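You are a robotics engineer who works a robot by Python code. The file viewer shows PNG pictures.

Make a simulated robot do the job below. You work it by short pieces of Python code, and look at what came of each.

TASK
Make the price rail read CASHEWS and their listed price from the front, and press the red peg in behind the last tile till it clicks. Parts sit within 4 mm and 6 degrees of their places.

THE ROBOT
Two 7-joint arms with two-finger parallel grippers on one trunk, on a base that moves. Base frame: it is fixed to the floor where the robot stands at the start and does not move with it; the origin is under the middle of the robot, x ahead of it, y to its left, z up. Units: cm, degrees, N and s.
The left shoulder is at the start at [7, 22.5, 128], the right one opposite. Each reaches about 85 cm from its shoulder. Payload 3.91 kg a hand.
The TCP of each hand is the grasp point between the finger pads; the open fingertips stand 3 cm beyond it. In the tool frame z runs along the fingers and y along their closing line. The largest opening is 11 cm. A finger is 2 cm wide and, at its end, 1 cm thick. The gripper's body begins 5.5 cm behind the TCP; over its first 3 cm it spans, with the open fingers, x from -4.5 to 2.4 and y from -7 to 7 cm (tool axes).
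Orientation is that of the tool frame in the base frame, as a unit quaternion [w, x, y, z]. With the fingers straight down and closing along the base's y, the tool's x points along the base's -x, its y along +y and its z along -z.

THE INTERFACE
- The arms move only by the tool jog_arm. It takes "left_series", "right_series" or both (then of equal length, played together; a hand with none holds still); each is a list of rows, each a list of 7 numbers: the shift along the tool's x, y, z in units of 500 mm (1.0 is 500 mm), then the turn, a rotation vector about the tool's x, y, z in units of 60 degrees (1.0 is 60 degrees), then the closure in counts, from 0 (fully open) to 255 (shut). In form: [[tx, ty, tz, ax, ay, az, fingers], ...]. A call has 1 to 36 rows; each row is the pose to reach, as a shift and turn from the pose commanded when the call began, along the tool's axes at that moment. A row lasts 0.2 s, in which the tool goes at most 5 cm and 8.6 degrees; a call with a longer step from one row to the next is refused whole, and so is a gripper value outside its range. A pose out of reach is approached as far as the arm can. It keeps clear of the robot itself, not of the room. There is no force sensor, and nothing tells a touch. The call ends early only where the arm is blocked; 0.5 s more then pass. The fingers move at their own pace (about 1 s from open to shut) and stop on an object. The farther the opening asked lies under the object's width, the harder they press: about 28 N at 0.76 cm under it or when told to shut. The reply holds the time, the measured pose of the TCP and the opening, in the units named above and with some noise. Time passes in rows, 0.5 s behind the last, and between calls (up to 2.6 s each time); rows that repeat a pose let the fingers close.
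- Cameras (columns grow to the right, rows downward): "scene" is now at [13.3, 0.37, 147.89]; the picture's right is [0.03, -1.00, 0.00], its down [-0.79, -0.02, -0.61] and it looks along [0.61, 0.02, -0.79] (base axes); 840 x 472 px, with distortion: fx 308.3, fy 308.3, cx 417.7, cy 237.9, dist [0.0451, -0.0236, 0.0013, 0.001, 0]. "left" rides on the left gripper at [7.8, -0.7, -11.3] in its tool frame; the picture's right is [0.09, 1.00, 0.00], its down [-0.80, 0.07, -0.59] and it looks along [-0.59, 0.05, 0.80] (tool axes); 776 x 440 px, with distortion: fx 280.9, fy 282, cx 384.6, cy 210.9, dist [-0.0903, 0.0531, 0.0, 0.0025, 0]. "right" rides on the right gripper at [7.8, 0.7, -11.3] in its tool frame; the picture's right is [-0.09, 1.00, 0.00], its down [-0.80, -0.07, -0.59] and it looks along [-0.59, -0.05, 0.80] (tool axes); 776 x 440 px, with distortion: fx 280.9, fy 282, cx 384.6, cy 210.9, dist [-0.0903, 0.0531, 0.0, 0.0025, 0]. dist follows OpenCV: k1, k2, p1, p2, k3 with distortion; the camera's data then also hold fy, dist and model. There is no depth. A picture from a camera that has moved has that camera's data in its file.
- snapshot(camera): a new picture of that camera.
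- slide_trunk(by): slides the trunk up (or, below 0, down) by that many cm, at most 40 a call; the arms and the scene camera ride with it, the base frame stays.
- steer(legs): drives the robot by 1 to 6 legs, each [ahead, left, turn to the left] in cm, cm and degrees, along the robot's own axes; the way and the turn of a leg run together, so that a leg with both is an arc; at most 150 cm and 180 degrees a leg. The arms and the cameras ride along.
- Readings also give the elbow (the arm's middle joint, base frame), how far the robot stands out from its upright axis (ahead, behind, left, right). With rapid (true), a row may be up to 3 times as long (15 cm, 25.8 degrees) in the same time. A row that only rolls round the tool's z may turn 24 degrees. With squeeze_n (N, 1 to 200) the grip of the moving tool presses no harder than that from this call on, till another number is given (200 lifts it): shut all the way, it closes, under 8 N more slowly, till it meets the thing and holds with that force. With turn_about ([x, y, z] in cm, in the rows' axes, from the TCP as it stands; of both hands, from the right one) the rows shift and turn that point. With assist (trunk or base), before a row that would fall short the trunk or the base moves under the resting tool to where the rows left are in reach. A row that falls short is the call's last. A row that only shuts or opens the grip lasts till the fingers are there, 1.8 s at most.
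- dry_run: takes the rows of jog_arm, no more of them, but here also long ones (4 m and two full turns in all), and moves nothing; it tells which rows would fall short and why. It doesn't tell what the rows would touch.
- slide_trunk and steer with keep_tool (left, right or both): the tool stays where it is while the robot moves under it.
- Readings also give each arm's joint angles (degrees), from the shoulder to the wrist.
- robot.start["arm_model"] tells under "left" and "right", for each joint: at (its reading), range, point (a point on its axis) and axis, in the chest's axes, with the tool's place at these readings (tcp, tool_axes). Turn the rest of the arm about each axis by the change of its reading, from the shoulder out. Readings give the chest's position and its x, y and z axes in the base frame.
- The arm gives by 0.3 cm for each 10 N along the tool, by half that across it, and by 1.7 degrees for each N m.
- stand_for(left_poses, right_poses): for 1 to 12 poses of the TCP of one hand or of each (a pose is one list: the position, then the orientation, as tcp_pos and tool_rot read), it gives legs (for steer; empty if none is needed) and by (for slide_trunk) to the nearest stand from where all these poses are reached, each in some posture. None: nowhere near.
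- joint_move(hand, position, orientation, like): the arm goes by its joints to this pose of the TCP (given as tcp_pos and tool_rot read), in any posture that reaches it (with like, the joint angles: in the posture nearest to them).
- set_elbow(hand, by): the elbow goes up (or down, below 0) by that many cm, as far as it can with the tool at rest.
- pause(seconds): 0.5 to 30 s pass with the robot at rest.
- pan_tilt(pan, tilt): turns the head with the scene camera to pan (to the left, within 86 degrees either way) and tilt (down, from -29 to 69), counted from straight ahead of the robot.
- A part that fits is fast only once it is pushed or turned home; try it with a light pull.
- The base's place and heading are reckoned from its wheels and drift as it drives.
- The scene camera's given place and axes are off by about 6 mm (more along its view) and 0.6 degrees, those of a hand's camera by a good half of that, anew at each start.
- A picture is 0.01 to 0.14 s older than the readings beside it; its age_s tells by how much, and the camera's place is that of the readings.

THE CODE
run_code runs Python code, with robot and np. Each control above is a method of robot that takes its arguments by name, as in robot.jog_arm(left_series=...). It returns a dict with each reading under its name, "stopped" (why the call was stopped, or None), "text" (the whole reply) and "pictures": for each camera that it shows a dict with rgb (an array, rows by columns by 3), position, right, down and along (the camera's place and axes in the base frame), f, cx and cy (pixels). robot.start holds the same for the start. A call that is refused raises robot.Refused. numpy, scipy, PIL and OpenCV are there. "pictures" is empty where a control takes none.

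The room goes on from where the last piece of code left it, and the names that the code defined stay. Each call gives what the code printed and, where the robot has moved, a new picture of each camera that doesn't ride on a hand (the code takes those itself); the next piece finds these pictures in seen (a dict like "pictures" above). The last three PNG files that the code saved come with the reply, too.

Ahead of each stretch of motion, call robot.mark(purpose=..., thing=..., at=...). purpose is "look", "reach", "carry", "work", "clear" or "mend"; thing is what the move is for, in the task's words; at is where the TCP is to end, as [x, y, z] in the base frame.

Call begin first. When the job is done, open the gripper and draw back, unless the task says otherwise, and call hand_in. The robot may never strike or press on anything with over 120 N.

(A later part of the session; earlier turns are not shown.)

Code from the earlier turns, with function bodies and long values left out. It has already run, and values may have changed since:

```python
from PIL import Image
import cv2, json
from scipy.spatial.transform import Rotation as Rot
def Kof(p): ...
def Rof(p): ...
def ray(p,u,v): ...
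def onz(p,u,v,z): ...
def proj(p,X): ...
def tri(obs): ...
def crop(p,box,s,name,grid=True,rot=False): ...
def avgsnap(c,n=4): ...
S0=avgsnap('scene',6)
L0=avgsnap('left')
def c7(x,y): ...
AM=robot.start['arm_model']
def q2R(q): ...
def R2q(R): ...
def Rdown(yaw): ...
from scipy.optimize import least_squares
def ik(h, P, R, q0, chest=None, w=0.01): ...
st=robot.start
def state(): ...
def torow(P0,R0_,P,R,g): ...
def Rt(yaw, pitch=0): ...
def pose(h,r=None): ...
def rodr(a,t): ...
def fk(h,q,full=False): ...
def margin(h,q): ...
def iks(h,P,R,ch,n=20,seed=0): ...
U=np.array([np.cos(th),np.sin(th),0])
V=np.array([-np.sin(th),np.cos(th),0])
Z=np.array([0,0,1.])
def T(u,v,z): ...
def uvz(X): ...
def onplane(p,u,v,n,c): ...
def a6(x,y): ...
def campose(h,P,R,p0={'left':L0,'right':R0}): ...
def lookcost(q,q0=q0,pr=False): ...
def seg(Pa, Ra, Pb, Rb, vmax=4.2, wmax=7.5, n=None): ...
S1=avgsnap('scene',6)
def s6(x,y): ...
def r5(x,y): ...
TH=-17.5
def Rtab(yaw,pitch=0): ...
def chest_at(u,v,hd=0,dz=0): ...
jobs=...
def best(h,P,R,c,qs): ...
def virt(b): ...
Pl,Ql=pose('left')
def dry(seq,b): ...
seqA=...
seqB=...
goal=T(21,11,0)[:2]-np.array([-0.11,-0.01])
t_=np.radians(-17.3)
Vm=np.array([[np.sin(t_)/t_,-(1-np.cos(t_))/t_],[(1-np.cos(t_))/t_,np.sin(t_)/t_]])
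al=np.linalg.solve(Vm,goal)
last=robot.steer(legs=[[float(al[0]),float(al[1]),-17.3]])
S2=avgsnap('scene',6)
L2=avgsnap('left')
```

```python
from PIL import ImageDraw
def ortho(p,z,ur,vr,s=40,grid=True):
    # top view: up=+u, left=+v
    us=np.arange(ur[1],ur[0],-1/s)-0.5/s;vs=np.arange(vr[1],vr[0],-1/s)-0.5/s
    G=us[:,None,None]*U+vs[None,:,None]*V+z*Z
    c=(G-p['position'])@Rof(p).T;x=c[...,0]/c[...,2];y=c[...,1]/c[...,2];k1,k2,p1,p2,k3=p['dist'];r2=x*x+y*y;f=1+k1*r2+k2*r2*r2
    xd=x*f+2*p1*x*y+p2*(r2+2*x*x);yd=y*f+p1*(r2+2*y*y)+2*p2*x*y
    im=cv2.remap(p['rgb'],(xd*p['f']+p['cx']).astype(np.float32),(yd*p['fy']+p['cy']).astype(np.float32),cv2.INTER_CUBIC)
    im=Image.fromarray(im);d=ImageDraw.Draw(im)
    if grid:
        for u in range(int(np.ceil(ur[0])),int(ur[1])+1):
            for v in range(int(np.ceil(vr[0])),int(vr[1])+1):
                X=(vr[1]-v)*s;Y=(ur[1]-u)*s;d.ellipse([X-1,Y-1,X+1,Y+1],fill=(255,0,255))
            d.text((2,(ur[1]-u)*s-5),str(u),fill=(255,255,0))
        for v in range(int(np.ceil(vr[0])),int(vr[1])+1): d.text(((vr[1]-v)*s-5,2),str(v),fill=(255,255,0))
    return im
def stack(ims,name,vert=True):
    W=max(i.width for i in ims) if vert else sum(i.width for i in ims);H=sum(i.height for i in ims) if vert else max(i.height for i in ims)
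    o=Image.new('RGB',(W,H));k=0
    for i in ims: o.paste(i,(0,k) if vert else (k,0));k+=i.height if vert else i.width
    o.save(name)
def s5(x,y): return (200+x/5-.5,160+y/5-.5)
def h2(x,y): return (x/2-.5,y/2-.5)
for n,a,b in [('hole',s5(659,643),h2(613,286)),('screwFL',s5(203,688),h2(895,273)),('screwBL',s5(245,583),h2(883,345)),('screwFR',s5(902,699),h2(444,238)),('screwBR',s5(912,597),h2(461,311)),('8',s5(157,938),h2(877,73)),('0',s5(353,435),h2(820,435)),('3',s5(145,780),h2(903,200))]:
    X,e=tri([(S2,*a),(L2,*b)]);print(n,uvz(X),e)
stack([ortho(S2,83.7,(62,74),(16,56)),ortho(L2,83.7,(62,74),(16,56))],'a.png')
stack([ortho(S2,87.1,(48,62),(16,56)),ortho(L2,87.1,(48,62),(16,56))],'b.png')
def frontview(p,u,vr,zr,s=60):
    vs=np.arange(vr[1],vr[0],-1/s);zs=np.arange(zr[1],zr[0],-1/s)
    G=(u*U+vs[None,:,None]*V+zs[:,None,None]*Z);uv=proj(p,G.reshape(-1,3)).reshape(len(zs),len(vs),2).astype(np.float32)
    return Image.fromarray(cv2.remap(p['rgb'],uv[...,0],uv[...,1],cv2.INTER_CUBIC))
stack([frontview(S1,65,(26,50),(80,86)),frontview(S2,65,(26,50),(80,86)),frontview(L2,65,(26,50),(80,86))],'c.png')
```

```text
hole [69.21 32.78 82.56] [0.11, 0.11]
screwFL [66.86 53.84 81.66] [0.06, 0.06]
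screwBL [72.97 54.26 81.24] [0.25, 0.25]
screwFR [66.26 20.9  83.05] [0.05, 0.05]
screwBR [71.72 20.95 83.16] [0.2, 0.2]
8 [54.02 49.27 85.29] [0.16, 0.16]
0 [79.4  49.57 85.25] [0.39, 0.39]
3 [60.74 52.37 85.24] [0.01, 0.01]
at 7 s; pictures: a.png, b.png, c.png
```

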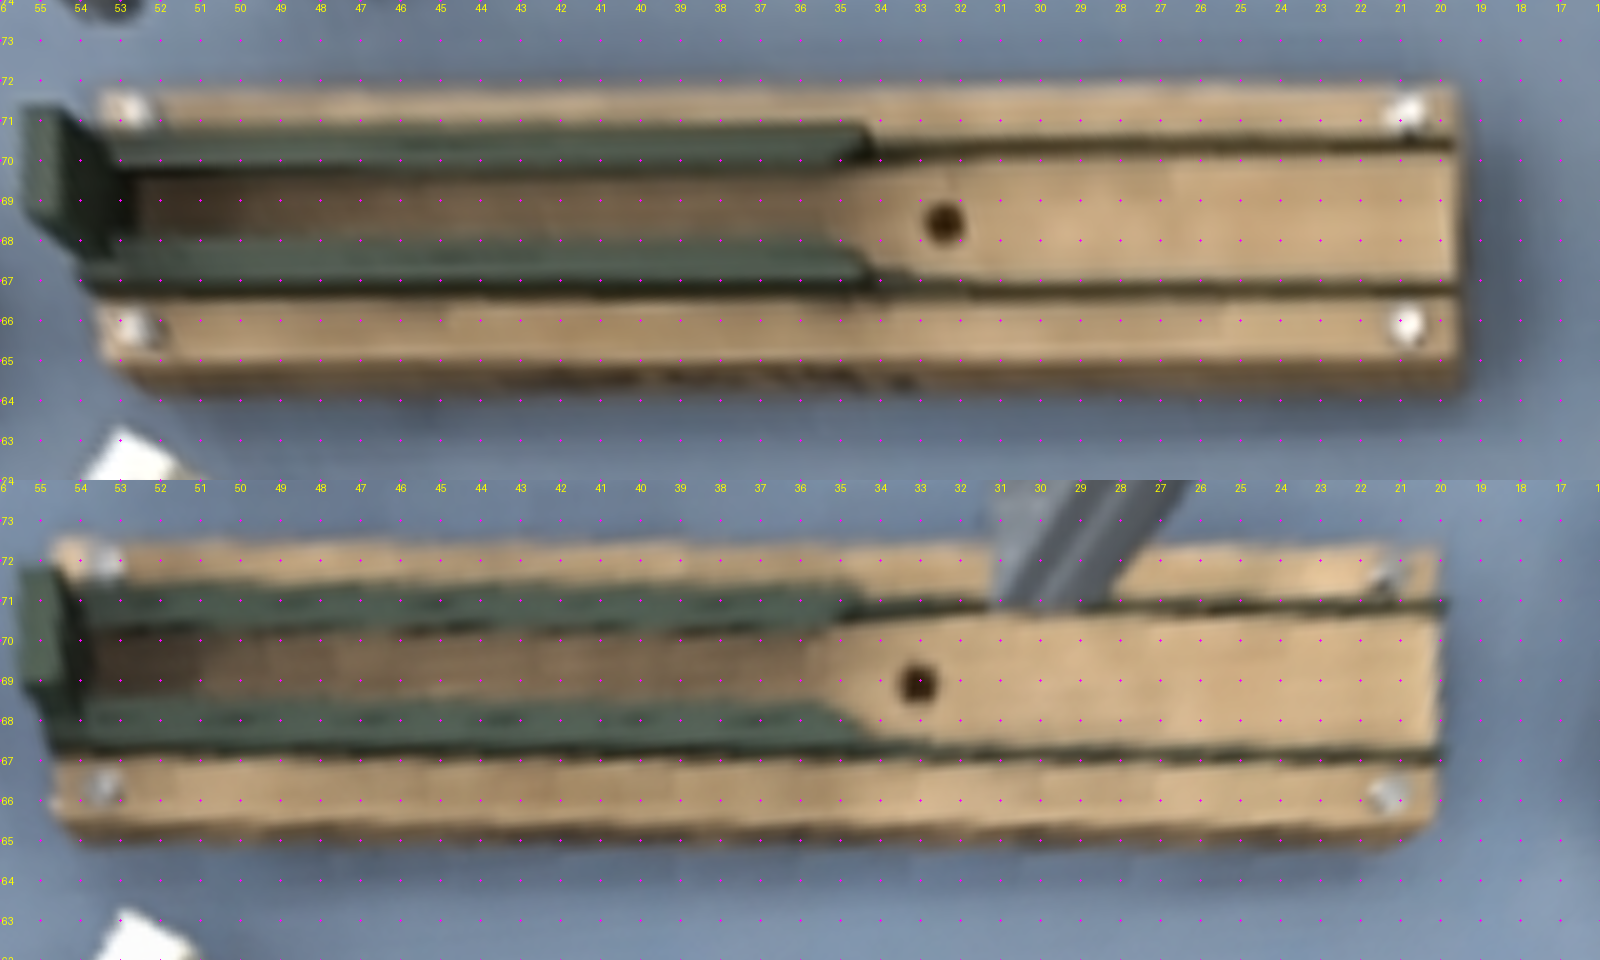

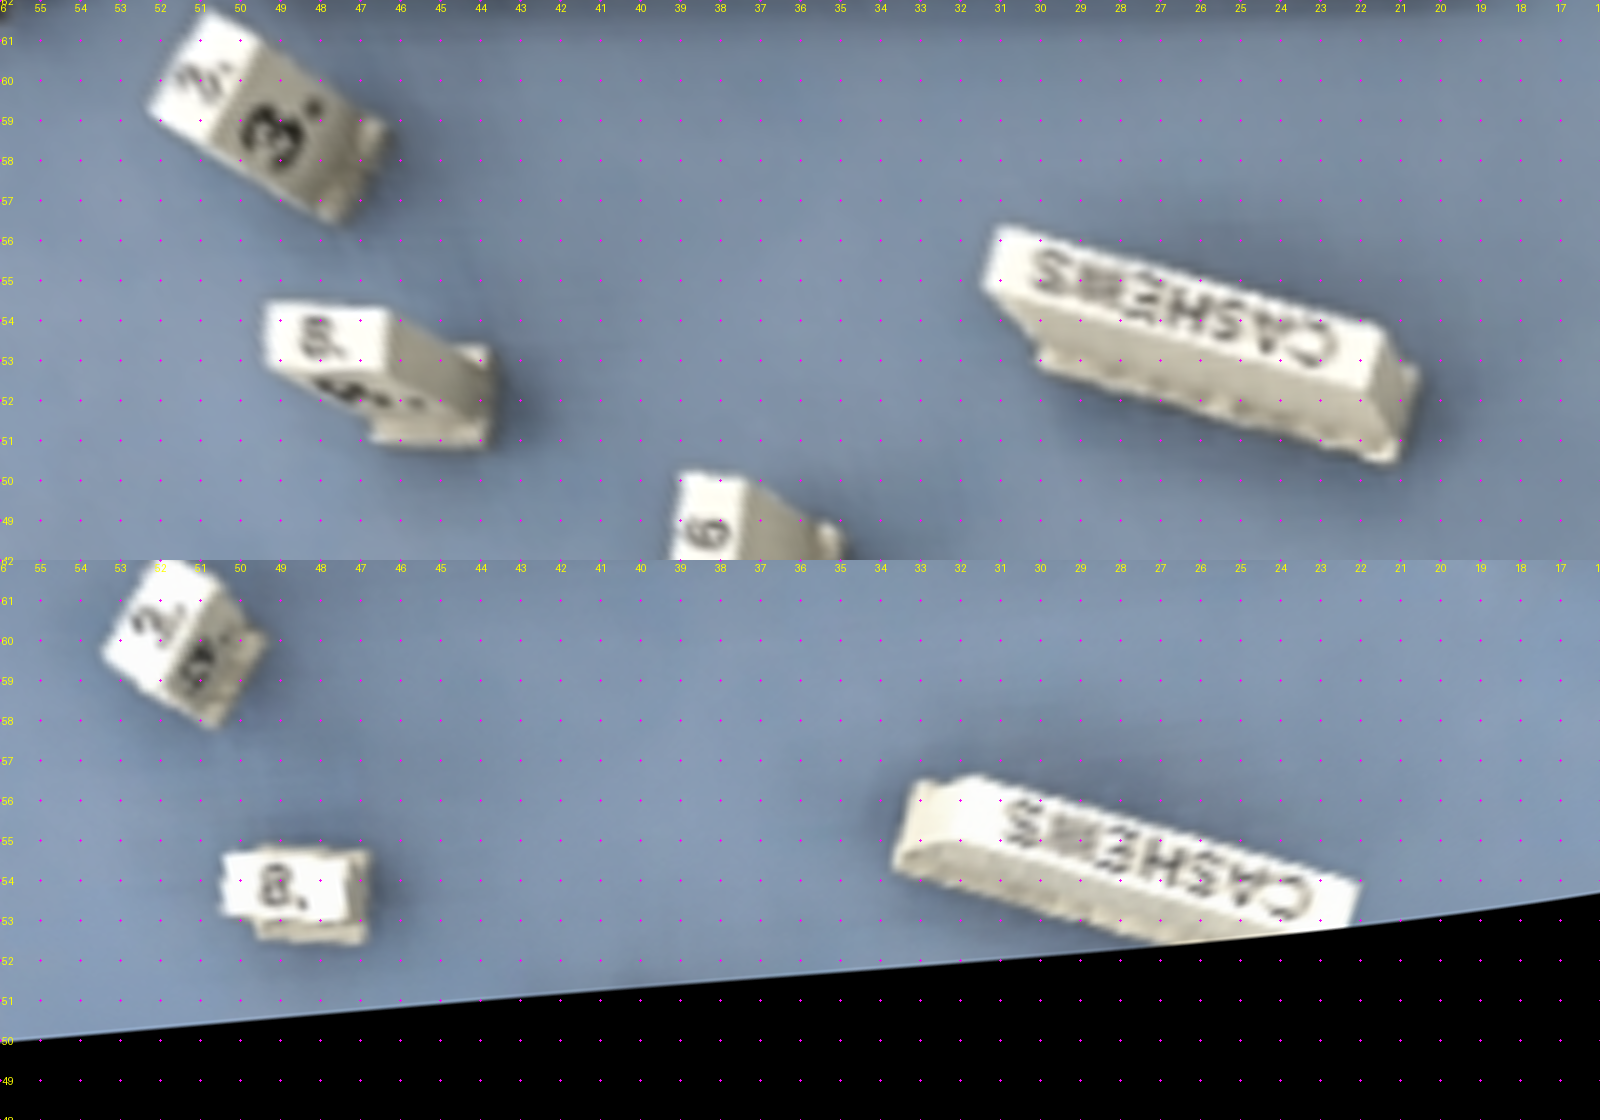

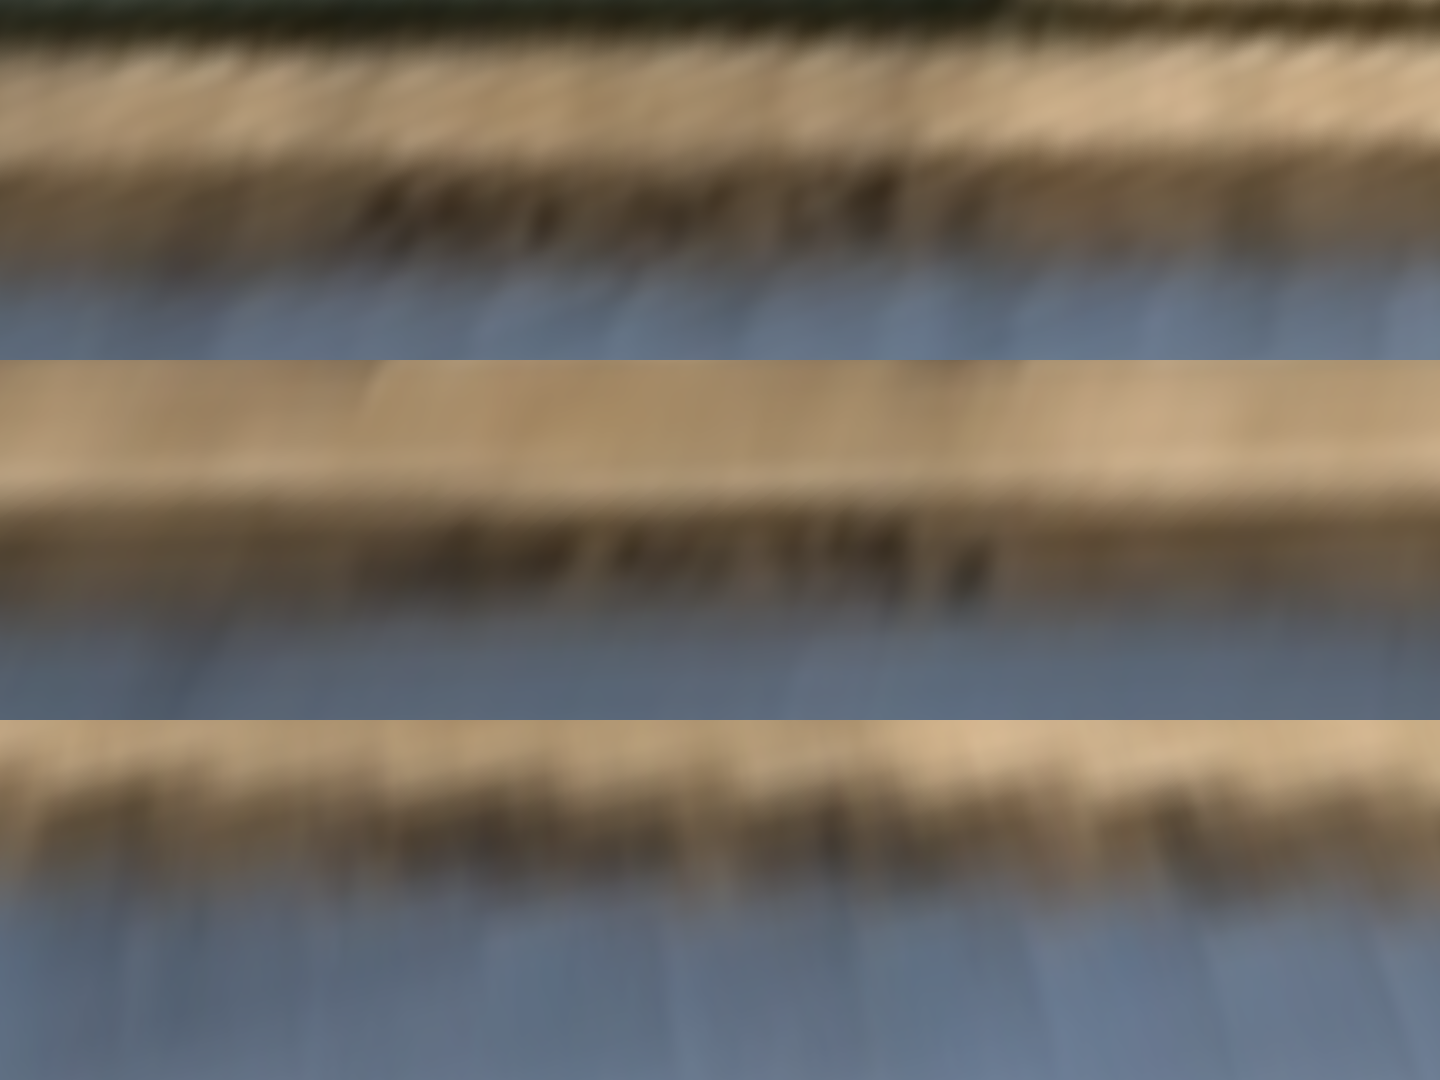

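```python
def chest(r=None):
    r=r or last;Rc=np.array(r['chest axes']);
    # choose orientation convention by checking against the measured TCP
    best_=None
    for M in (Rc,Rc.T):
        Uu,_,Vt=np.linalg.svd(M);M=Uu@Vt
        e=np.linalg.norm(np.array(r['chest position'])+M@fk('left',np.array(r['left_joint angles']))[0]-r['left_tcp_pos'])
        if best_ is None or e<best_[0]: best_=(e,M)
    return np.array(r['chest position']),best_[1]
c=chest();qL=np.array(last['left_joint angles'])
Pg=T(54.5,26.8,98);Rg=Rtab(74.8)
qg,e=best('left',Pg,Rg,c,np.array([92,33,-123,117,-61,-13,-117.]));print(qg,e)
for t in np.linspace(0,1,11):
    p,R,pts,ax=fk('left',qL+(qg-qL)*t,True);print(round(t,1),uvz(c[0]+c[1]@p),uvz(c[1]@R[:,2]),'elbow',uvz(c[0]+c[1]@pts[3]))
for k,(p,yaw,pit) in jobs.items():
    q,e=best('left',T(*p),Rtab(yaw,pit),c,np.array([80,60,-100,100,-65,0,130+yaw]))
    print('  ',k,q.round(),round(e,2),margin('left',q).min().round(),uvz(c[0]+c[1]@fk('left',q,True)[2][3]).round())
```

```text
[ 114.16   41.73 -125.12  132.21  -64.5     1.34 -109.82] 0.1776953231602664
0.0 [ 59.65  43.73 110.84] [ 0.  0. -1.] elbow [ 34.99  57.87 144.37]
0.1 [ 58.42  46.38 109.56] [ 0.05 -0.09 -0.99] elbow [ 31.    60.36 141.37]
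0.2 [ 57.51  46.17 107.29] [ 0.08 -0.2  -0.98] elbow [ 28.65  62.18 137.25]
0.3 [ 57.25  43.38 104.85] [ 0.09 -0.32 -0.94] elbow [ 28.25  63.25 132.74]
0.4 [ 57.38  38.69 102.98] [ 0.08 -0.43 -0.9 ] elbow [ 29.76  63.56 128.63]
0.5 [ 57.33  33.09 101.89] [ 0.04 -0.5  -0.87] elbow [ 32.88  63.12 125.64]
0.6 [ 56.68  27.72 101.34] [-0.02 -0.52 -0.86] elbow [ 37.04  62.   124.28]
0.7 [ 55.44  23.69 100.78] [-0.07 -0.48 -0.88] elbow [ 41.53  60.25 124.85]
0.8 [54.14 21.9  99.83] [-0.1  -0.37 -0.92] elbow [ 45.61  57.97 127.32]
0.9 [53.63 22.89 98.63] [-0.08 -0.21 -0.98] elbow [ 48.62  55.27 131.43]
1.0 [54.55 26.78 97.98] [-0.  0. -1.] elbow [ 50.04  52.23 136.7 ]
   cash [  91.   40. -123.  121.  -61.  -15. -117.] 0.03 23.0 [ 52.  52. 127.]
   load [  95.   30. -122.   94.  -60.    2.   64.] 0.01 24.0 [ 55.  47. 130.]
   end [  95.   59. -122.   89.  -62.    3.   31.] 0.02 22.0 [ 45.  58. 129.]
   8 [  88.   84. -118.  117.  -63.  -14.   18.] 0.04 21.0 [ 33.  63. 127.]
   6 [  72.    1. -108.  106.  -58.  -31.  114.] 0.02 24.0 [ 57.  32. 118.]
   6in [  88.   58. -114.   93.  -52.   14.   36.] 0.0 32.0 [ 46.  58. 127.]
   0 [  89.   41. -122.   62.  -61.   14.   53.] 0.02 23.0 [ 52.  52. 127.]
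   peg [  94.   69. -122.   77.  -63.    7.   10.] 0.03 21.0 [ 40.  61. 128.]
   peghi [ 112.   72. -129.   83.  -74.    9.   10.] 0.17 10.0 [ 39.  62. 131.]
   cashB [  91.   40. -123.  121.  -61.  -15.   63.] 0.03 23.0 [ 52.  52. 127.]
   loadB [  95.   30. -122.   94.  -60.    2. -116.] 0.01 24.0 [ 55.  47. 130.]
   endB [  96.   58. -123.   89.  -62.    3. -149.] 0.03 22.0 [ 45.  58. 129.]
at 7 s; pictures: none, as the robot has not moved
```

```python
Pg=T(54.5,26.8,96.5)
qg,e=best('left',Pg,Rg,c,qg);print(qg,e)
robot.mark(purpose='reach',thing='CASHEWS tile',at=[float(x) for x in T(54.5,26.8,87)])
last=robot.joint_move(hand='left',position=[float(x) for x in Pg],orientation=R2q(Rg),like=[float(x) for x in qg]);print(last['text'])
print(uvz(last['left_tcp_pos']))
L3=avgsnap('left');S3=avgsnap('scene',6);st3=last
crop(L3,(0,0,776,440),2,'a.png')
```

```text
[ 110.76   41.64 -124.98  130.96  -64.26   -1.41 -110.82] 0.15229567568399763
t: 13.6
left_tcp_pos: [60.02, 9.1, 96.46]
left_tool_rot: [-0.001, -0.48, 0.877, 0.0]
left_width: 10.99
left_joint angles: [108.8, 43.2, -122.1, 131.6, -66.6, -2.0, -110.9]
left_elbow: [64.03, 35.32, 134.06]
right_tcp_pos: [57.33, -51.62, 115.04]
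right_tool_rot: [-0.112, 0.795, 0.428, 0.414]
right_width: 11.01
right_joint angles: [116.9, 87.4, -107.1, 85.1, -70.9, 44.2, -154.8]
right_elbow: [17.42, -48.72, 128.8]
trunk travel left (down, up): [-77.7, 16.3]
robot x, y, heading: [23.23, 4.38, -17.3]
stands out: [56.6, 26.5, 49.2, 61.3]
chest position: [23.83, 4.21, 127.95]
chest axes: [[0.953, -0.303, -0.0033], [0.303, 0.953, 0.0012], [0.0028, -0.0022, 1.0]]
head pan, tilt: [1.6, 52.3]
[54.51 26.73 96.46]
at 14 s; pictures: scene, a.png
```

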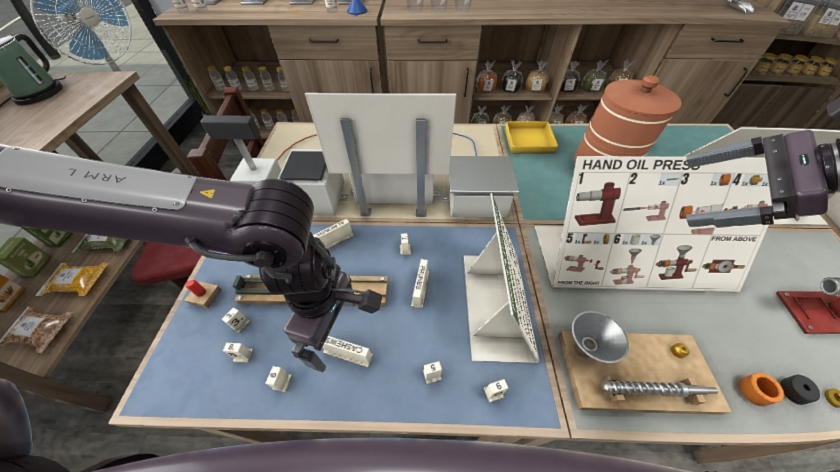

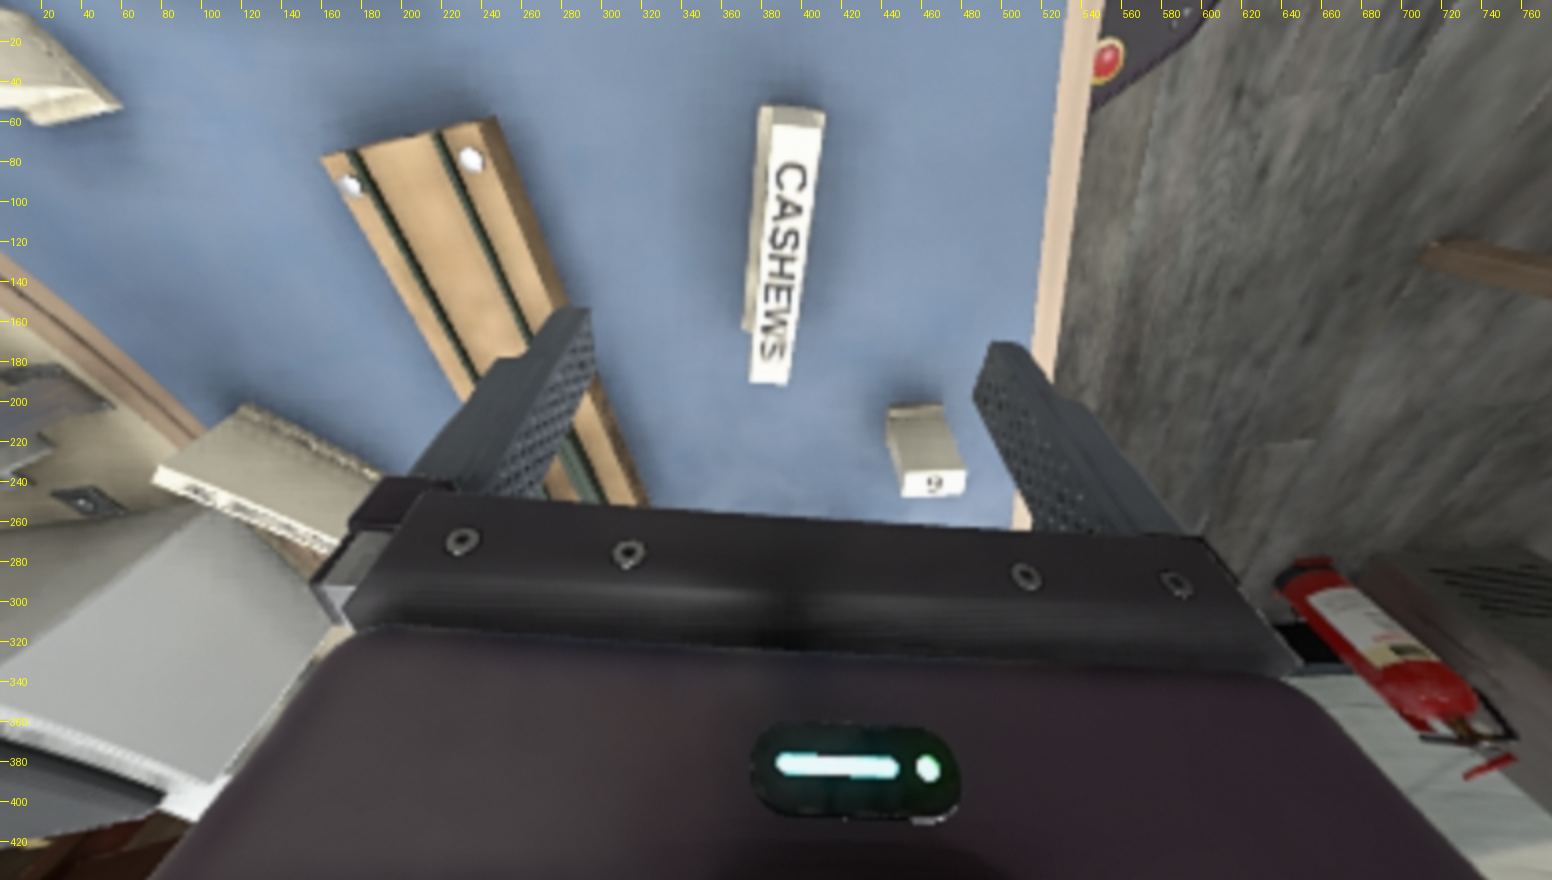

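```python
def zoom(p,c,r=12,s=14):
    x0,y0=int(round(c[0]))-r,int(round(c[1]))-r
    im=Image.fromarray(p['rgb']).crop((x0,y0,x0+2*r+1,y0+2*r+1)).resize(((2*r+1)*s,)*2,Image.BICUBIC);d=ImageDraw.Draw(im)
    X=(c[0]-x0+.5)*s;Y=(c[1]-y0+.5)*s
    d.line([(X-6,Y),(X+6,Y)],fill=(255,0,0));d.line([(X,Y-6),(X,Y+6)],fill=(255,0,0));d.text((2,2),'%.1f,%.1f'%tuple(c),fill=(255,255,0));return im
def sheet(items,name,n=5,r=10,s=14):
    ims=[zoom(p,c,r,s) for p,c in items];w=ims[0].width+4
    o=Image.new('RGB',(w*n,w*((len(ims)+n-1)//n)))
    for i,im in enumerate(ims): o.paste(im,((i%n)*w,(i//n)*w))
    o.save(name)
def blob(p,c,kind,r=5):
    c=np.array(c,float)
    for it in range(3):
        x0,y0=int(round(c[0]))-r,int(round(c[1]))-r
        a=p['rgb'][y0:y0+2*r+1,x0:x0+2*r+1].astype(float)
        yy,xx=np.mgrid[y0:y0+2*r+1,x0:x0+2*r+1];m=(xx-c[0])**2+(yy-c[1])**2<=r*r
        f=a[...,2] if kind=='screw' else -a.mean(2)
        lo=np.percentile(f[m],35);hi=f[m].max();w=np.clip((f-lo)/(hi-lo)-0.25,0,0.4)*m
        c=np.array([(w*xx).sum(),(w*yy).sum()])/w.sum()
    return tuple(c)
OBS={} # (picname,point)->(u,v)
PICS={'S2':S2,'L2':L2,'L3':L3}
for n,a,b in [('hole',s5(659,643),h2(613,286)),('sFL',s5(203,688),h2(895,273)),('sBL',s5(245,583),h2(883,345)),('sFR',s5(902,699),h2(444,238)),('sBR',s5(912,597),h2(461,311))]:
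    k='hole' if n=='hole' else 'screw'
    OBS['S2',n]=blob(S2,a,k,3);OBS['L2',n]=blob(L2,b,k,4)
OBS['L3','sFR']=blob(L3,h2(471,159),'screw',8);OBS['L3','sBR']=blob(L3,h2(351,185),'screw',8)
# CASHEWS top corners: c1 = C end, face side; c2 = C end, back; c3 = S end, face side; c4 = S end, back
OBS['L3','c1']=h2(772,125);OBS['L3','c2']=h2(823,127);OBS['L3','c3']=h2(749,381);OBS['L3','c4']=h2(787,384)
OBS['S2','c1']=s5(846,945);OBS['S2','c2']=s5(829,984);OBS['S2','c3']=s5(616,873);OBS['S2','c4']=s5(595,911)
OBS['L2','c1']=h2(364,24);OBS['L2','c3']=h2(556,101)
sheet([(PICS[k[0]],v) for k,v in OBS.items()],'a.png',n=6,r=9)
print(list(OBS))
stack([Image.fromarray(L3['rgb']).crop((260,140,320,200)).resize((720,720),Image.BICUBIC),Image.fromarray(L3['rgb']).crop((470,155,530,215)).resize((720,720),Image.BICUBIC)],'b.png',False)
```

```text
[('S2', 'hole'), ('L2', 'hole'), ('S2', 'sFL'), ('L2', 'sFL'), ('S2', 'sBL'), ('L2', 'sBL'), ('S2', 'sFR'), ('L2', 'sFR'), ('S2', 'sBR'), ('L2', 'sBR'), ('L3', 'sFR'), ('L3', 'sBR'), ('L3', 'c1'), ('L3', 'c2'), ('L3', 'c3'), ('L3', 'c4'), ('S2', 'c1'), ('S2', 'c2'), ('S2', 'c3'), ('S2', 'c4'), ('L2', 'c1'), ('L2', 'c3')]
at 14 s; pictures: a.png, b.png
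```

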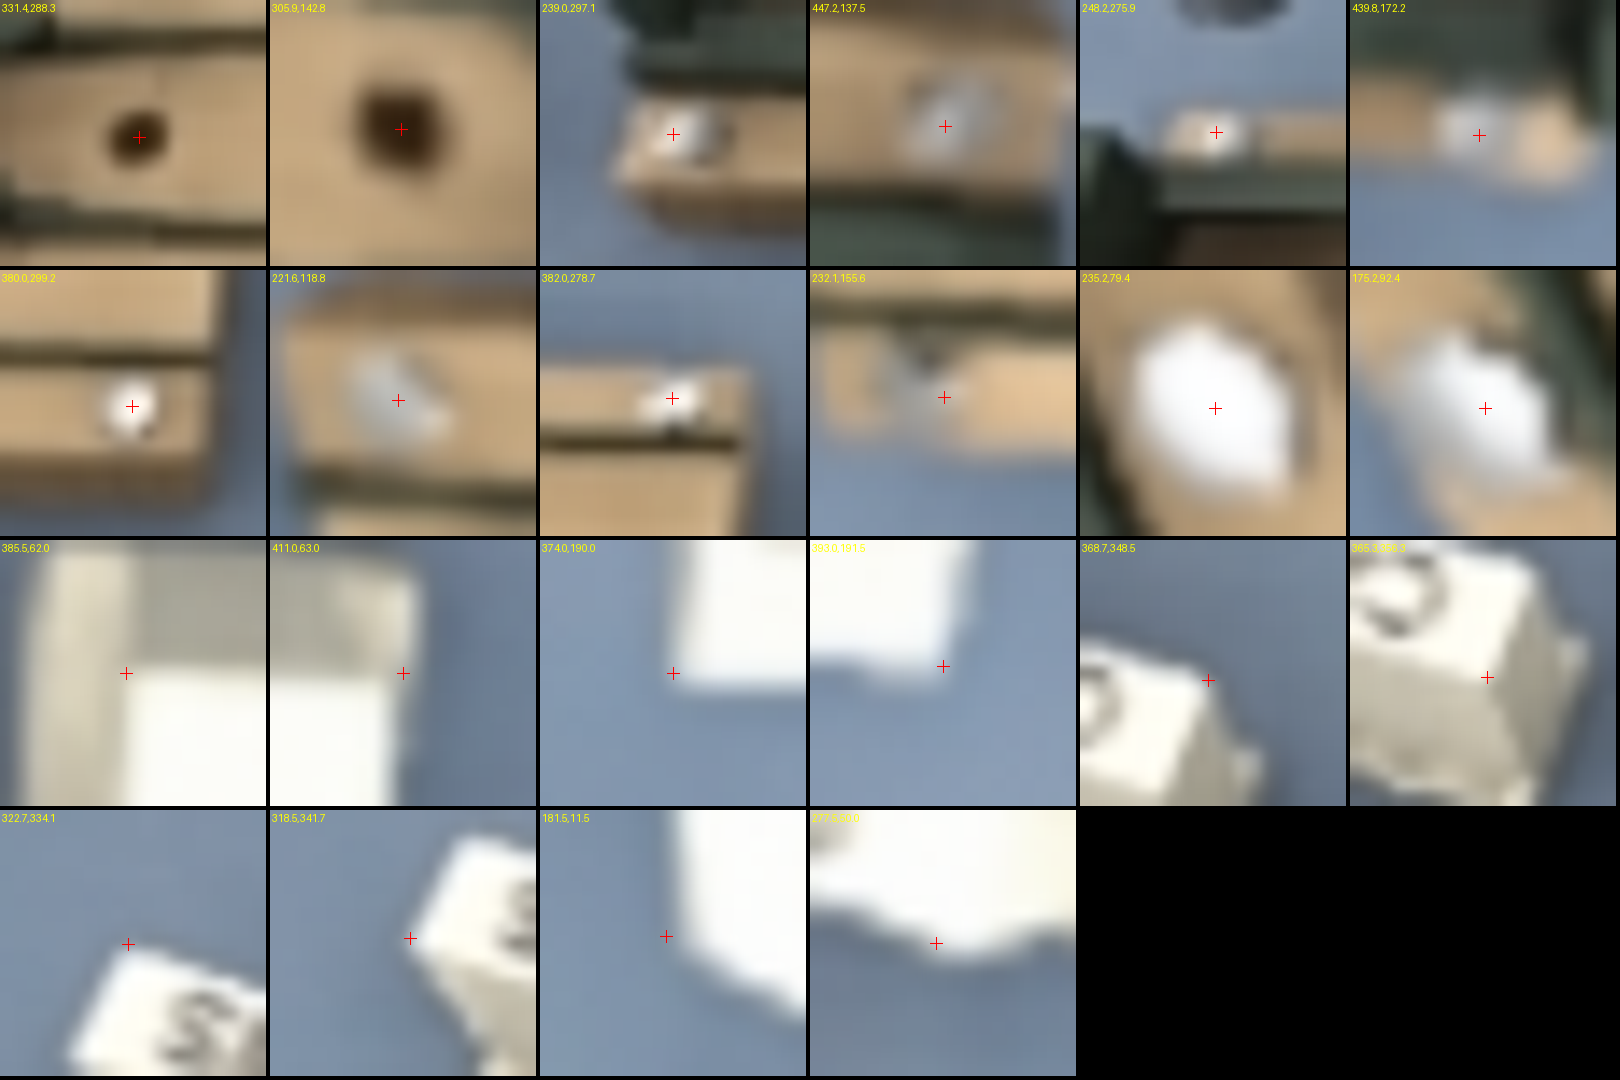

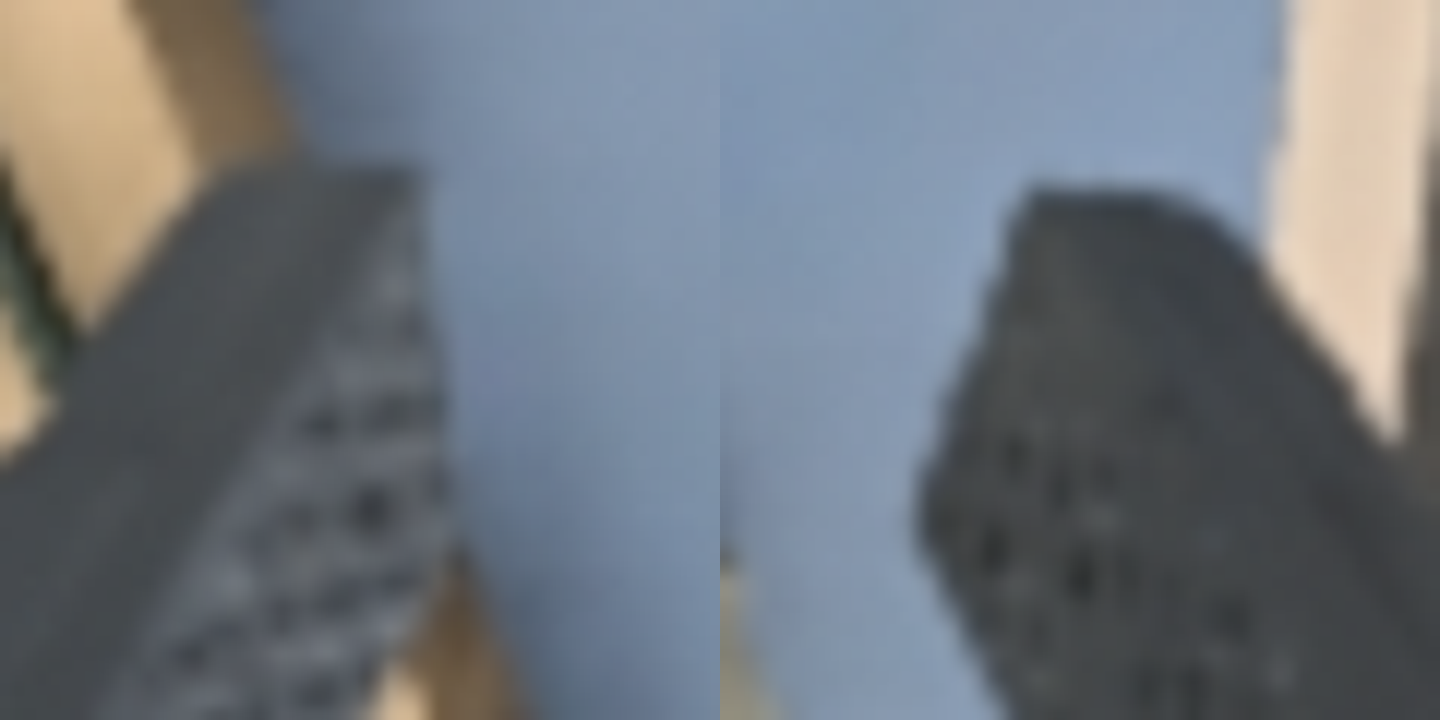

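```python
ps=[robot.snapshot(camera='left')['pictures']['left'] for i in range(8)]
print(np.array([p['position'] for p in ps]).std(0), np.array([p['along'] for p in ps]).std(0)*57)
for p,r in [(L0,st),(L3,st3)]:
    P,R=pose('left',r);print(R.T@(p['position']-P),(Rof(p)@R).round(4).tolist())
CT=np.array([7.8,-0.7,-11.3])
CR=Rot.from_matrix([Rof(p)@pose('left',r)[1] for p,r in [(L0,st),(L3,st3)]]).mean().as_matrix()
def toolpose(p):  # tool pose implied by the (uncorrected) camera data
    R=Rof(p).T@CR;return p['position']-R@CT,R
OBS['L2','c1']=(182.8,12.0);OBS['L3','c2']=(410.0,63.3);OBS['L3','c1']=(385.6,61.6);OBS['L3','c3']=(374.0,190.7);OBS['L3','c4']=(392.7,192.2);OBS['S2','c2']=(365.6,356.8);OBS['S2','c3']=(322.7,334.6);OBS['S2','c4']=(318.8,341.7)
OBS['L2','sBR']=(231.0,155.0)
SIG={k:(0.5 if k[1]=='hole' else 0.8) for k in OBS}
TIPS=[((1,-1),(294.9,153.5)),((-1,-1),(297.4,182.8)),((1,1),(495.2,170.1)),((-1,1),(485.8,197.4))]
def corr(p,d):
    q=dict(p);R=Rof(p);q['position']=p['position']+R.T@d[:3];R2=Rot.from_rotvec(np.radians(d[3:6])).as_matrix()@R
    q['right'],q['down'],q['along']=R2;return q
toolcam=dict(L3);toolcam.update(position=CT,right=CR[0],down=CR[1],along=CR[2])
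SAMEZ=[['sFL','sBL','sFR','sBR'],['c1','c2','c3','c4']]
def BA(verbose=True,extra=None):
    global dL,dS,PTS,dP
    names=sorted({k[1] for k in OBS});pn=sorted({k[0] for k in OBS})
    X0=[]
    for n in names:
        ob=[(PICS[k[0]],*v) for k,v in OBS.items() if k[1]==n]
        X0.append(tri(ob)[0] if len(ob)>1 else onz(*ob[0],85))
    def un(x): return x[:6],x[6:12],x[12:14],dict(zip(pn,x[14:14+6*len(pn)].reshape(-1,6))),dict(zip(names,x[14+6*len(pn):].reshape(-1,3)))
    def f(x,pr=False):
        dl,ds,tp,dp,P=un(x);r=[dl[:3]/0.25,dl[3:]/0.3,ds[:3]/[.5,.5,.8],ds[3:]/0.5,(tp-[0.95,3.0])/[0.15,0.06]]
        cams={n:corr(PICS[n],(dl if n[0]=='L' else ds)+dp[n]) for n in pn}
        for n in pn: r.append(dp[n]/np.array([.04,.04,.04,.08,.08,.08]))
        for k,v in OBS.items():
            e=proj(cams[k[0]],P[k[1]])[0]-v;r.append(e/SIG.get(k,0.7))
            if pr and np.abs(e).max()>1.0: print('  res',k,e)
        tc=corr(toolcam,dl)
        for (sx,sy),v in TIPS:
            e=proj(tc,[sx*tp[0],sy*5.5,tp[1]])[0]-v;r.append(e/np.array([0.6,1.0 if sx>0 else 2.0]))
            if pr: print('  tip',e)
        for g in SAMEZ:
            z=np.array([P[n][2] for n in g if n in P]);r.append((z-z.mean())/0.04)
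        if extra: r.append(extra(P))
        return np.concatenate(r)
    x0=np.r_[np.zeros(12),0.95,3,np.zeros(6*len(pn)),np.ravel(X0)]
    s=least_squares(f,x0);dL,dS,tp,dP,PTS=un(s.x)
    C=np.sqrt(np.diag(np.linalg.inv(s.jac.T@s.jac)));sd=un(C)
    if verbose:
        f(s.x,True);print('cost',round(2*s.cost,1),'dL',dL,'+-',sd[0],'\ndS',dS,'tip',tp)
        for n in names: print(n,uvz(PTS[n]),'+-',sd[4][n])
BA()
```

```text
[0. 0. 0.] [0. 0. 0.]
[  7.94  -0.71 -11.2 ] [[0.0885, 0.9961, -0.0004], [-0.8019, 0.071, -0.5932], [-0.5908, 0.0529, 0.8051]]
[  7.97  -0.68 -11.5 ] [[0.0867, 0.9962, -0.0008], [-0.8026, 0.0693, -0.5925], [-0.5902, 0.052, 0.8056]]
  tip [-0.17 -0.28]
  tip [ 0.21 -0.73]
  tip [-0.1   0.11]
  tip [-0.22 -0.3 ]
cost 18.0 dL [-0.5  -0.19  0.47 -0.04  0.2   0.32] +- [0.08 0.08 0.07 0.2  0.24 0.2 ] 
dS [-0.32 -0.01  0.51 -0.18 -0.12 -0.24] tip [0.9  2.97]
c1 [54.09 21.62 87.44] +- [0.07 0.07 0.2 ]
c2 [52.56 21.97 87.45] +- [0.08 0.08 0.2 ]
c3 [56.69 31.05 87.46] +- [0.08 0.09 0.2 ]
c4 [55.23 31.5  87.45] +- [0.09 0.13 0.2 ]
hole [68.86 32.48 83.79] +- [0.15 0.12 0.34]
sBL [71.67 52.48 84.12] +- [0.24 0.18 0.28]
sBR [71.49 21.04 84.11] +- [0.15 0.1  0.28]
sFL [66.18 52.46 84.12] +- [0.2  0.18 0.28]
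sFR [66.1  21.03 84.12] +- [0.12 0.09 0.28]
at 14 s; pictures: none, as the robot has not moved
```

```python
for p in (S0,S1,S2,S3,seen['scene']): print(p['position'],np.round(p['along'],4).tolist())
for p in (L0,L2,L3): print(p['position'],np.round(p['along'],4).tolist())
print(CR.round(4).tolist())
P,R=toolpose(L3);print(P,st3['left_tcp_pos'],st3['left_tool_rot'],R2q(R))
P,R=toolpose(L2);print(P,[70.51, 23.79, 110.78])
P,R=toolpose(L0);print(P,st['left_tcp_pos'],st['left_tool_rot'])
print(Pg)
```

```text
[ 13.3    0.37 147.89] [0.6091, 0.0164, -0.7929]
[ 13.28   0.11 148.04] [0.6092, 0.0178, -0.7928]
[ 36.15   0.48 148.03] [0.5856, -0.1675, -0.7931]
[ 36.09   0.41 147.86] [0.5859, -0.1671, -0.793]
[ 36.09   0.41 147.86] [0.5859, -0.1671, -0.793]
[ 31.05  32.18 121.99] [0.5908, 0.0513, -0.8052]
[ 62.59  25.44 122.16] [0.5771, -0.1282, -0.8066]
[ 56.32   2.03 107.97] [0.2729, 0.5244, -0.8065]
[[0.0876, 0.9962, -0.0006], [-0.8023, 0.0702, -0.5928], [-0.5905, 0.0524, 0.8053]]
[59.92  8.96 96.65] [60.02, 9.1, 96.46] [-0.001, -0.48, 0.877, 0.0] [-0.0012211228706106496, -0.47970350568365105, 0.8774298001759522, -3.5453332268148224e-05]
[ 70.21  23.75 110.84] [70.51, 23.79, 110.78]
[ 38.85  32.86 110.69] [38.99, 32.87, 110.79] [0.0, 0.0, 1.0, -0.001]
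[60.04  9.17 96.5 ]
at 14 s; pictures: none, as the robot has not moved
```

```python
def tie(p,r):
    P,R=pose('left',r);R=Rot.from_matrix([R,Rof(p).T@CR]).mean().as_matrix()
    q=dict(p);q['position']=P+R@CT;M=CR@R.T;q['right'],q['down'],q['along']=M;q['tool']=(P,R);return q
PICS['L2']=tie(L2,{'left_tcp_pos':[70.51,23.79,110.78],'left_tool_rot':[-0.001,0.153,0.988,0.0]})
PICS['L3']=tie(L3,st3)
BA()
def cam(n): return corr(PICS[n],(dL if n[0]=='L' else dS)+dP.get(n,np.zeros(6)))
cc=uvz(np.mean([PTS['c%d'%i] for i in (1,2,3,4)],0));dd=uvz((PTS['c3']+PTS['c4']-PTS['c1']-PTS['c2'])/2)
print(cc,np.linalg.norm(dd),np.degrees(np.arctan2(dd[1],dd[0])))
# foot bottom edge -> table height
for xy in [(379.5,53.5),(411.5,56)]:
    n=(PTS['c3']+PTS['c4']-PTS['c1']-PTS['c2']);n[2]=0;n/=np.linalg.norm(n)
print('S2 foot corner',uvz(onplane(cam('S2'),*s5(843,1037),n,n@PTS['c1'])))
print('rail front bottom',uvz(onplane(cam('L3'),*h2(497,115),V,uvz(PTS['sFR'])[1]-1.3)),'top',uvz(onplane(cam('L3'),*h2(481,119),V,uvz(PTS['sFR'])[1]-1.3)))
stack([ortho(cam('L3'),83.9,(62,74),(16,40),60),ortho(cam('L2'),83.9,(62,74),(16,40),60)],'a.png')
```

```text
tip [-0.1   0.05]
  tip [ 0.34 -0.07]
  tip [-0.14  0.  ]
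  tip [-0.25 -0.04]
cost 16.6 dL [-0.49 -0.14  0.47 -0.29  0.26  0.19] +- [0.08 0.08 0.07 0.2  0.24 0.2 ] 
dS [-0.38  0.01  0.64 -0.16 -0.13 -0.34] tip [0.91 2.97]
c1 [54.16 21.72 87.29] +- [0.07 0.07 0.2 ]
c2 [52.63 22.08 87.3 ] +- [0.08 0.08 0.2 ]
c3 [56.78 31.14 87.3 ] +- [0.08 0.09 0.2 ]
c4 [55.3  31.59 87.3 ] +- [0.09 0.13 0.2 ]
hole [68.97 32.58 83.61] +- [0.15 0.12 0.34]
sBL [71.83 52.61 83.93] +- [0.24 0.18 0.28]
sBR [71.56 21.11 83.92] +- [0.15 0.1  0.28]
sFL [66.34 52.6  83.93] +- [0.2  0.18 0.28]
sFR [66.17 21.12 83.93] +- [0.12 0.09 0.28]
[54.72 26.63 87.3 ] 9.8258149719373 74.35487454046098
S2 foot corner [52.26 22.25 82.04]
rail front bottom [63.84 19.82 85.24] top [64.37 19.82 85.45]
at 14 s; pictures: a.png
```

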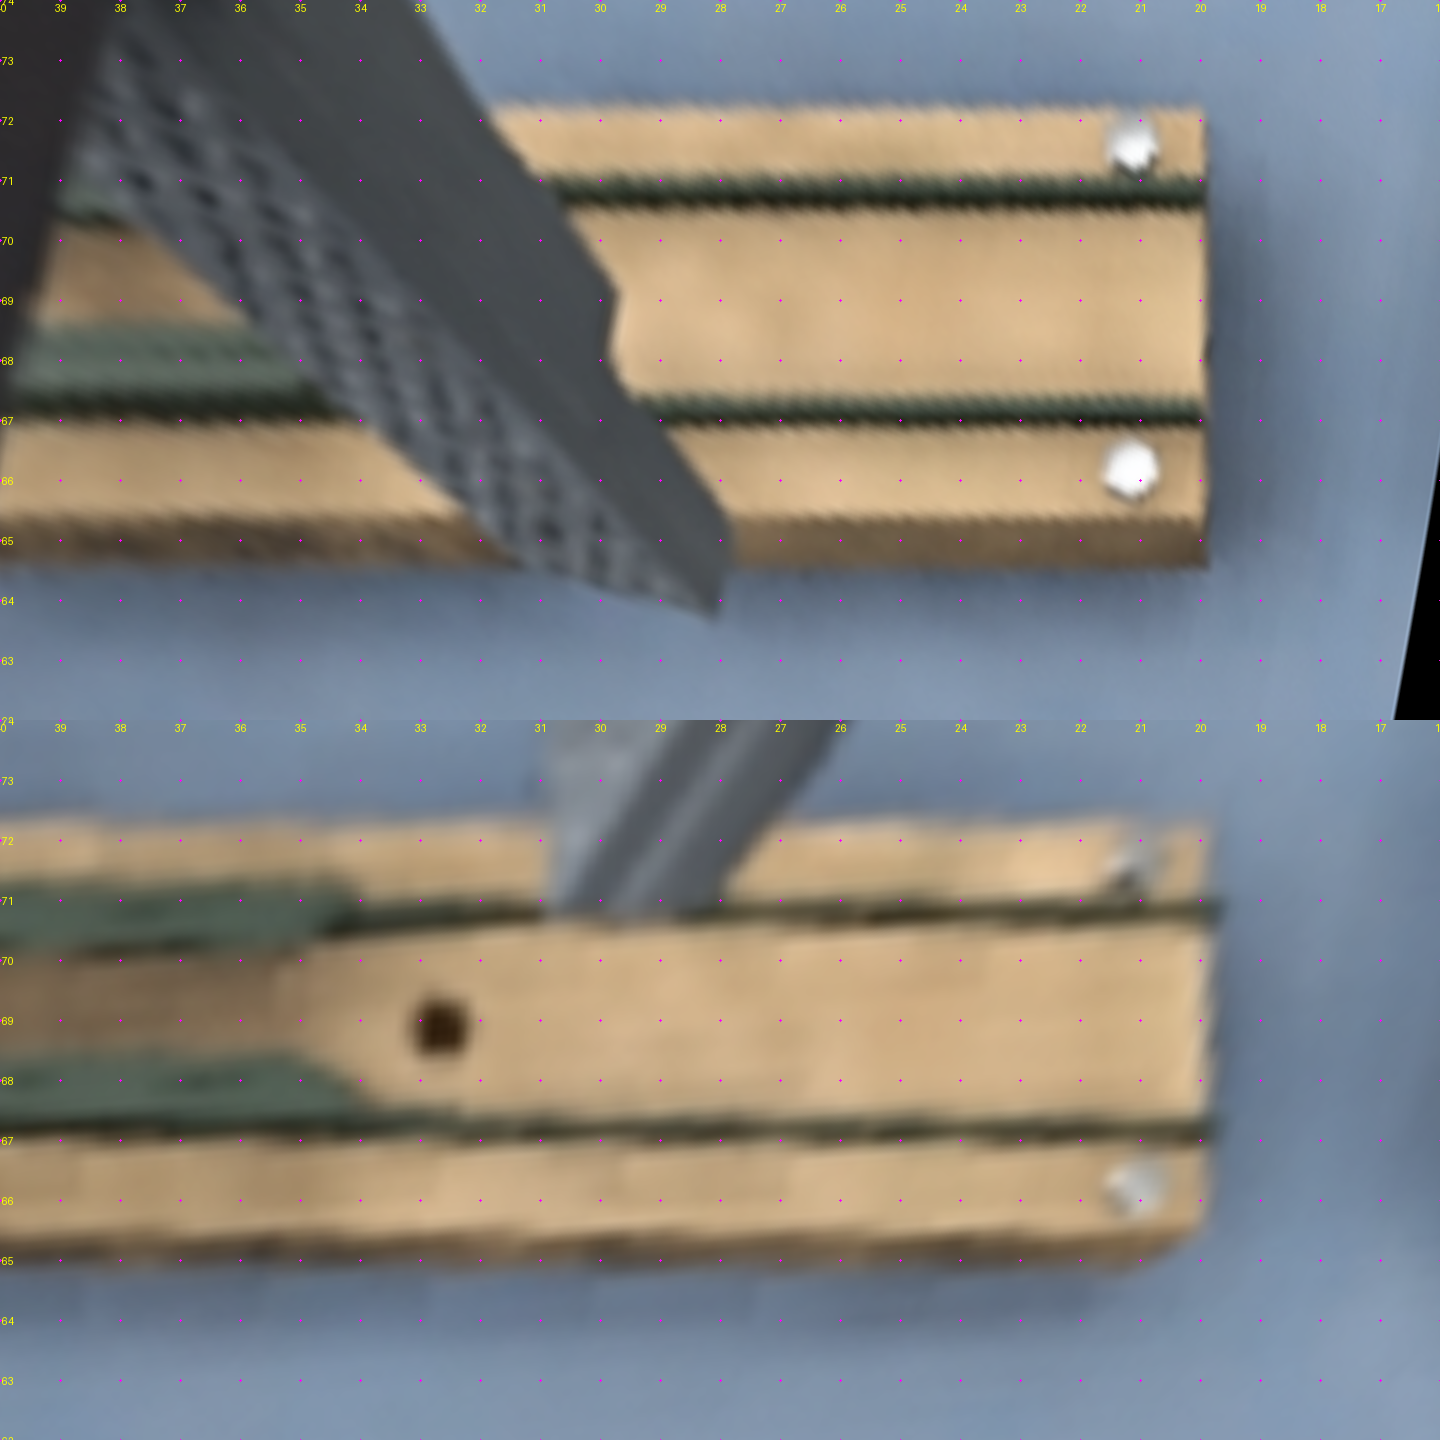

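```python
def G(w): return float(np.clip(255*(1-w/11.0),0,255))
# a way point: [u,v,z,yaw,pitch,width]
def wpose(w): return T(*w[:3]),Rtab(w[3],w[4])
cur=np.array([54.5,26.8,96.5,74.8,0,11.])
def meas():
    P,R=pose('left');y=R[:,1];yaw=np.degrees(np.arctan2(y@V,y@U))-90
    yaw=cur[3]+(yaw-cur[3]+180)%360-180
    M=Rtab(yaw,0).T@R
    return np.r_[uvz(P),yaw,np.degrees(np.arctan2(-M[0,2],M[2,2])),last['left_width'],np.degrees(np.arcsin(M[2,1]))]
def sync(ang=False):
    m=meas();cur[:3]=m[:3]
    if ang: cur[3:5]=m[3:5]
def line(a,b,v=3.5,w=7.8,n=None,ramp=2.5):
    a=np.array(a,float);b=np.array(b,float);L=max(np.linalg.norm(b[:3]-a[:3])/v,np.hypot(b[3]-a[3],b[4]-a[4])/w)
    n=n or max(2,int(np.ceil(L+ramp-1)))
    k=np.minimum(np.minimum(np.arange(1,n+1),np.arange(n,0,-1))/ramp,1);s=np.cumsum(k)/k.sum()
    return [a+(b-a)*t for t in s]
def sm(t,a,b):
    x=np.clip((t-a)/(b-a),0,1);return x*x*(3-2*x)
def trap(t,a,b,r=0.18):
    x=np.clip((t-a)/(b-a),0,1);vm=1/(1-r)
    return np.where(x<r,vm*x*x/(2*r),np.where(x>1-r,1-vm*(1-x)**2/(2*r),vm*(x-r/2)))
def mkrows(path):
    P0,Q0=wpose(cur);rows=[];prev=np.zeros(3);pp=(P0,Q0);mx=[0,0]
    for w in path:
        P,R=wpose(w);r=torow(P0,Q0,P,R,G(w[5]));rv=np.array(r[3:6]);a=np.linalg.norm(rv)
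        if a>1e-6:
            alt=rv*(a-6)/a
            if np.linalg.norm(alt-prev)<np.linalg.norm(rv-prev): rv=alt
        r[3:6]=[float(x) for x in rv];prev=rv;rows.append(r)
        mx=[max(mx[0],np.linalg.norm(P-pp[0])),max(mx[1],np.degrees(Rot.from_matrix(R@pp[1].T).magnitude()))];pp=(P,R)
    return rows,mx
def check(path):
    rows,mx=mkrows(path);t=robot.dry_run(left_series=rows)['text'];print(len(rows),'rows, max step',np.round(mx,1),t);return 'every row' in t
def go(path,**kw):
    global last,cur
    rows,mx=mkrows(path);last=robot.jog_arm(left_series=rows,**kw);cur=np.array(path[-1],float)
    m=meas();print('t',last['t'],'stopped',last['stopped'],'\n cmd ',cur,'\n meas',m,'\n q',last['left_joint angles'],'elbow',uvz(last['left_elbow']))
    if last['stopped'] or 'short' in last['text']: print(last['text'])
def shot(n):
    PICS[n]=tie(avgsnap('left',3),last);return cam(n)
print(meas());sync()
a=cur.copy();b=np.array([54.72,26.63,87.4,74.35,0,4.5])
path=line(a,b,n=6)
for w in path: w[5]=4.5
path.append(np.r_[b[:5],0])
if check(path):
    go(path);c4=shot('L4');crop(c4,(230,20,560,280),4,'a.png')
```

```text
[54.51 26.73 96.46 74.89 -0.1  10.99 -0.06]
7 rows, max step [2.1 0.1] every row is in reach
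t 15.6 stopped stopped in row 7 (left hand): the arm was blocked; the commanded pose is now the measured one 
 cmd  [54.72 26.63 87.4  74.35  0.    0.  ] 
 meas [55.35 26.28 90.21 74.21  0.38  3.49  2.68] 
 q [97.6, 40.5, -124.2, 124.9, -61.3, -14.0, -116.0] elbow [ 51.98  51.86 129.89]
t: 15.6
left_tcp_pos: [60.69, 8.42, 90.21]
left_tool_rot: [0.014, -0.475, 0.88, -0.019]
left_width: 3.49
left_joint angles: [97.6, 40.5, -124.2, 124.9, -61.3, -14.0, -116.0]
left_elbow: [65.17, 33.83, 129.89]
right_tcp_pos: [57.23, -51.47, 115.13]
right_tool_rot: [-0.112, 0.795, 0.428, 0.414]
right_width: 11.01
right_joint angles: [117.0, 87.3, -107.0, 85.1, -71.0, 44.2, -154.7]
right_elbow: [17.42, -48.72, 128.8]
left joints allow a turn about the tool's z of: [60.0, -290.0]
trunk travel left (down, up): [-77.5, 16.5]
robot x, y, heading: [23.22, 4.37, -17.3]
stands out: [56.5, 26.5, 48.2, 61.3]
chest position: [23.53, 4.19, 127.85]
chest axes: [[0.953, -0.3031, -0.002], [0.3031, 0.953, 0.0014], [0.0015, -0.0019, 1.0]]
head pan, tilt: [1.6, 52.3]
stopped in row 7 (left hand): the arm was blocked; the commanded pose is now the measured one
at 16 s; pictures: scene, a.png
```

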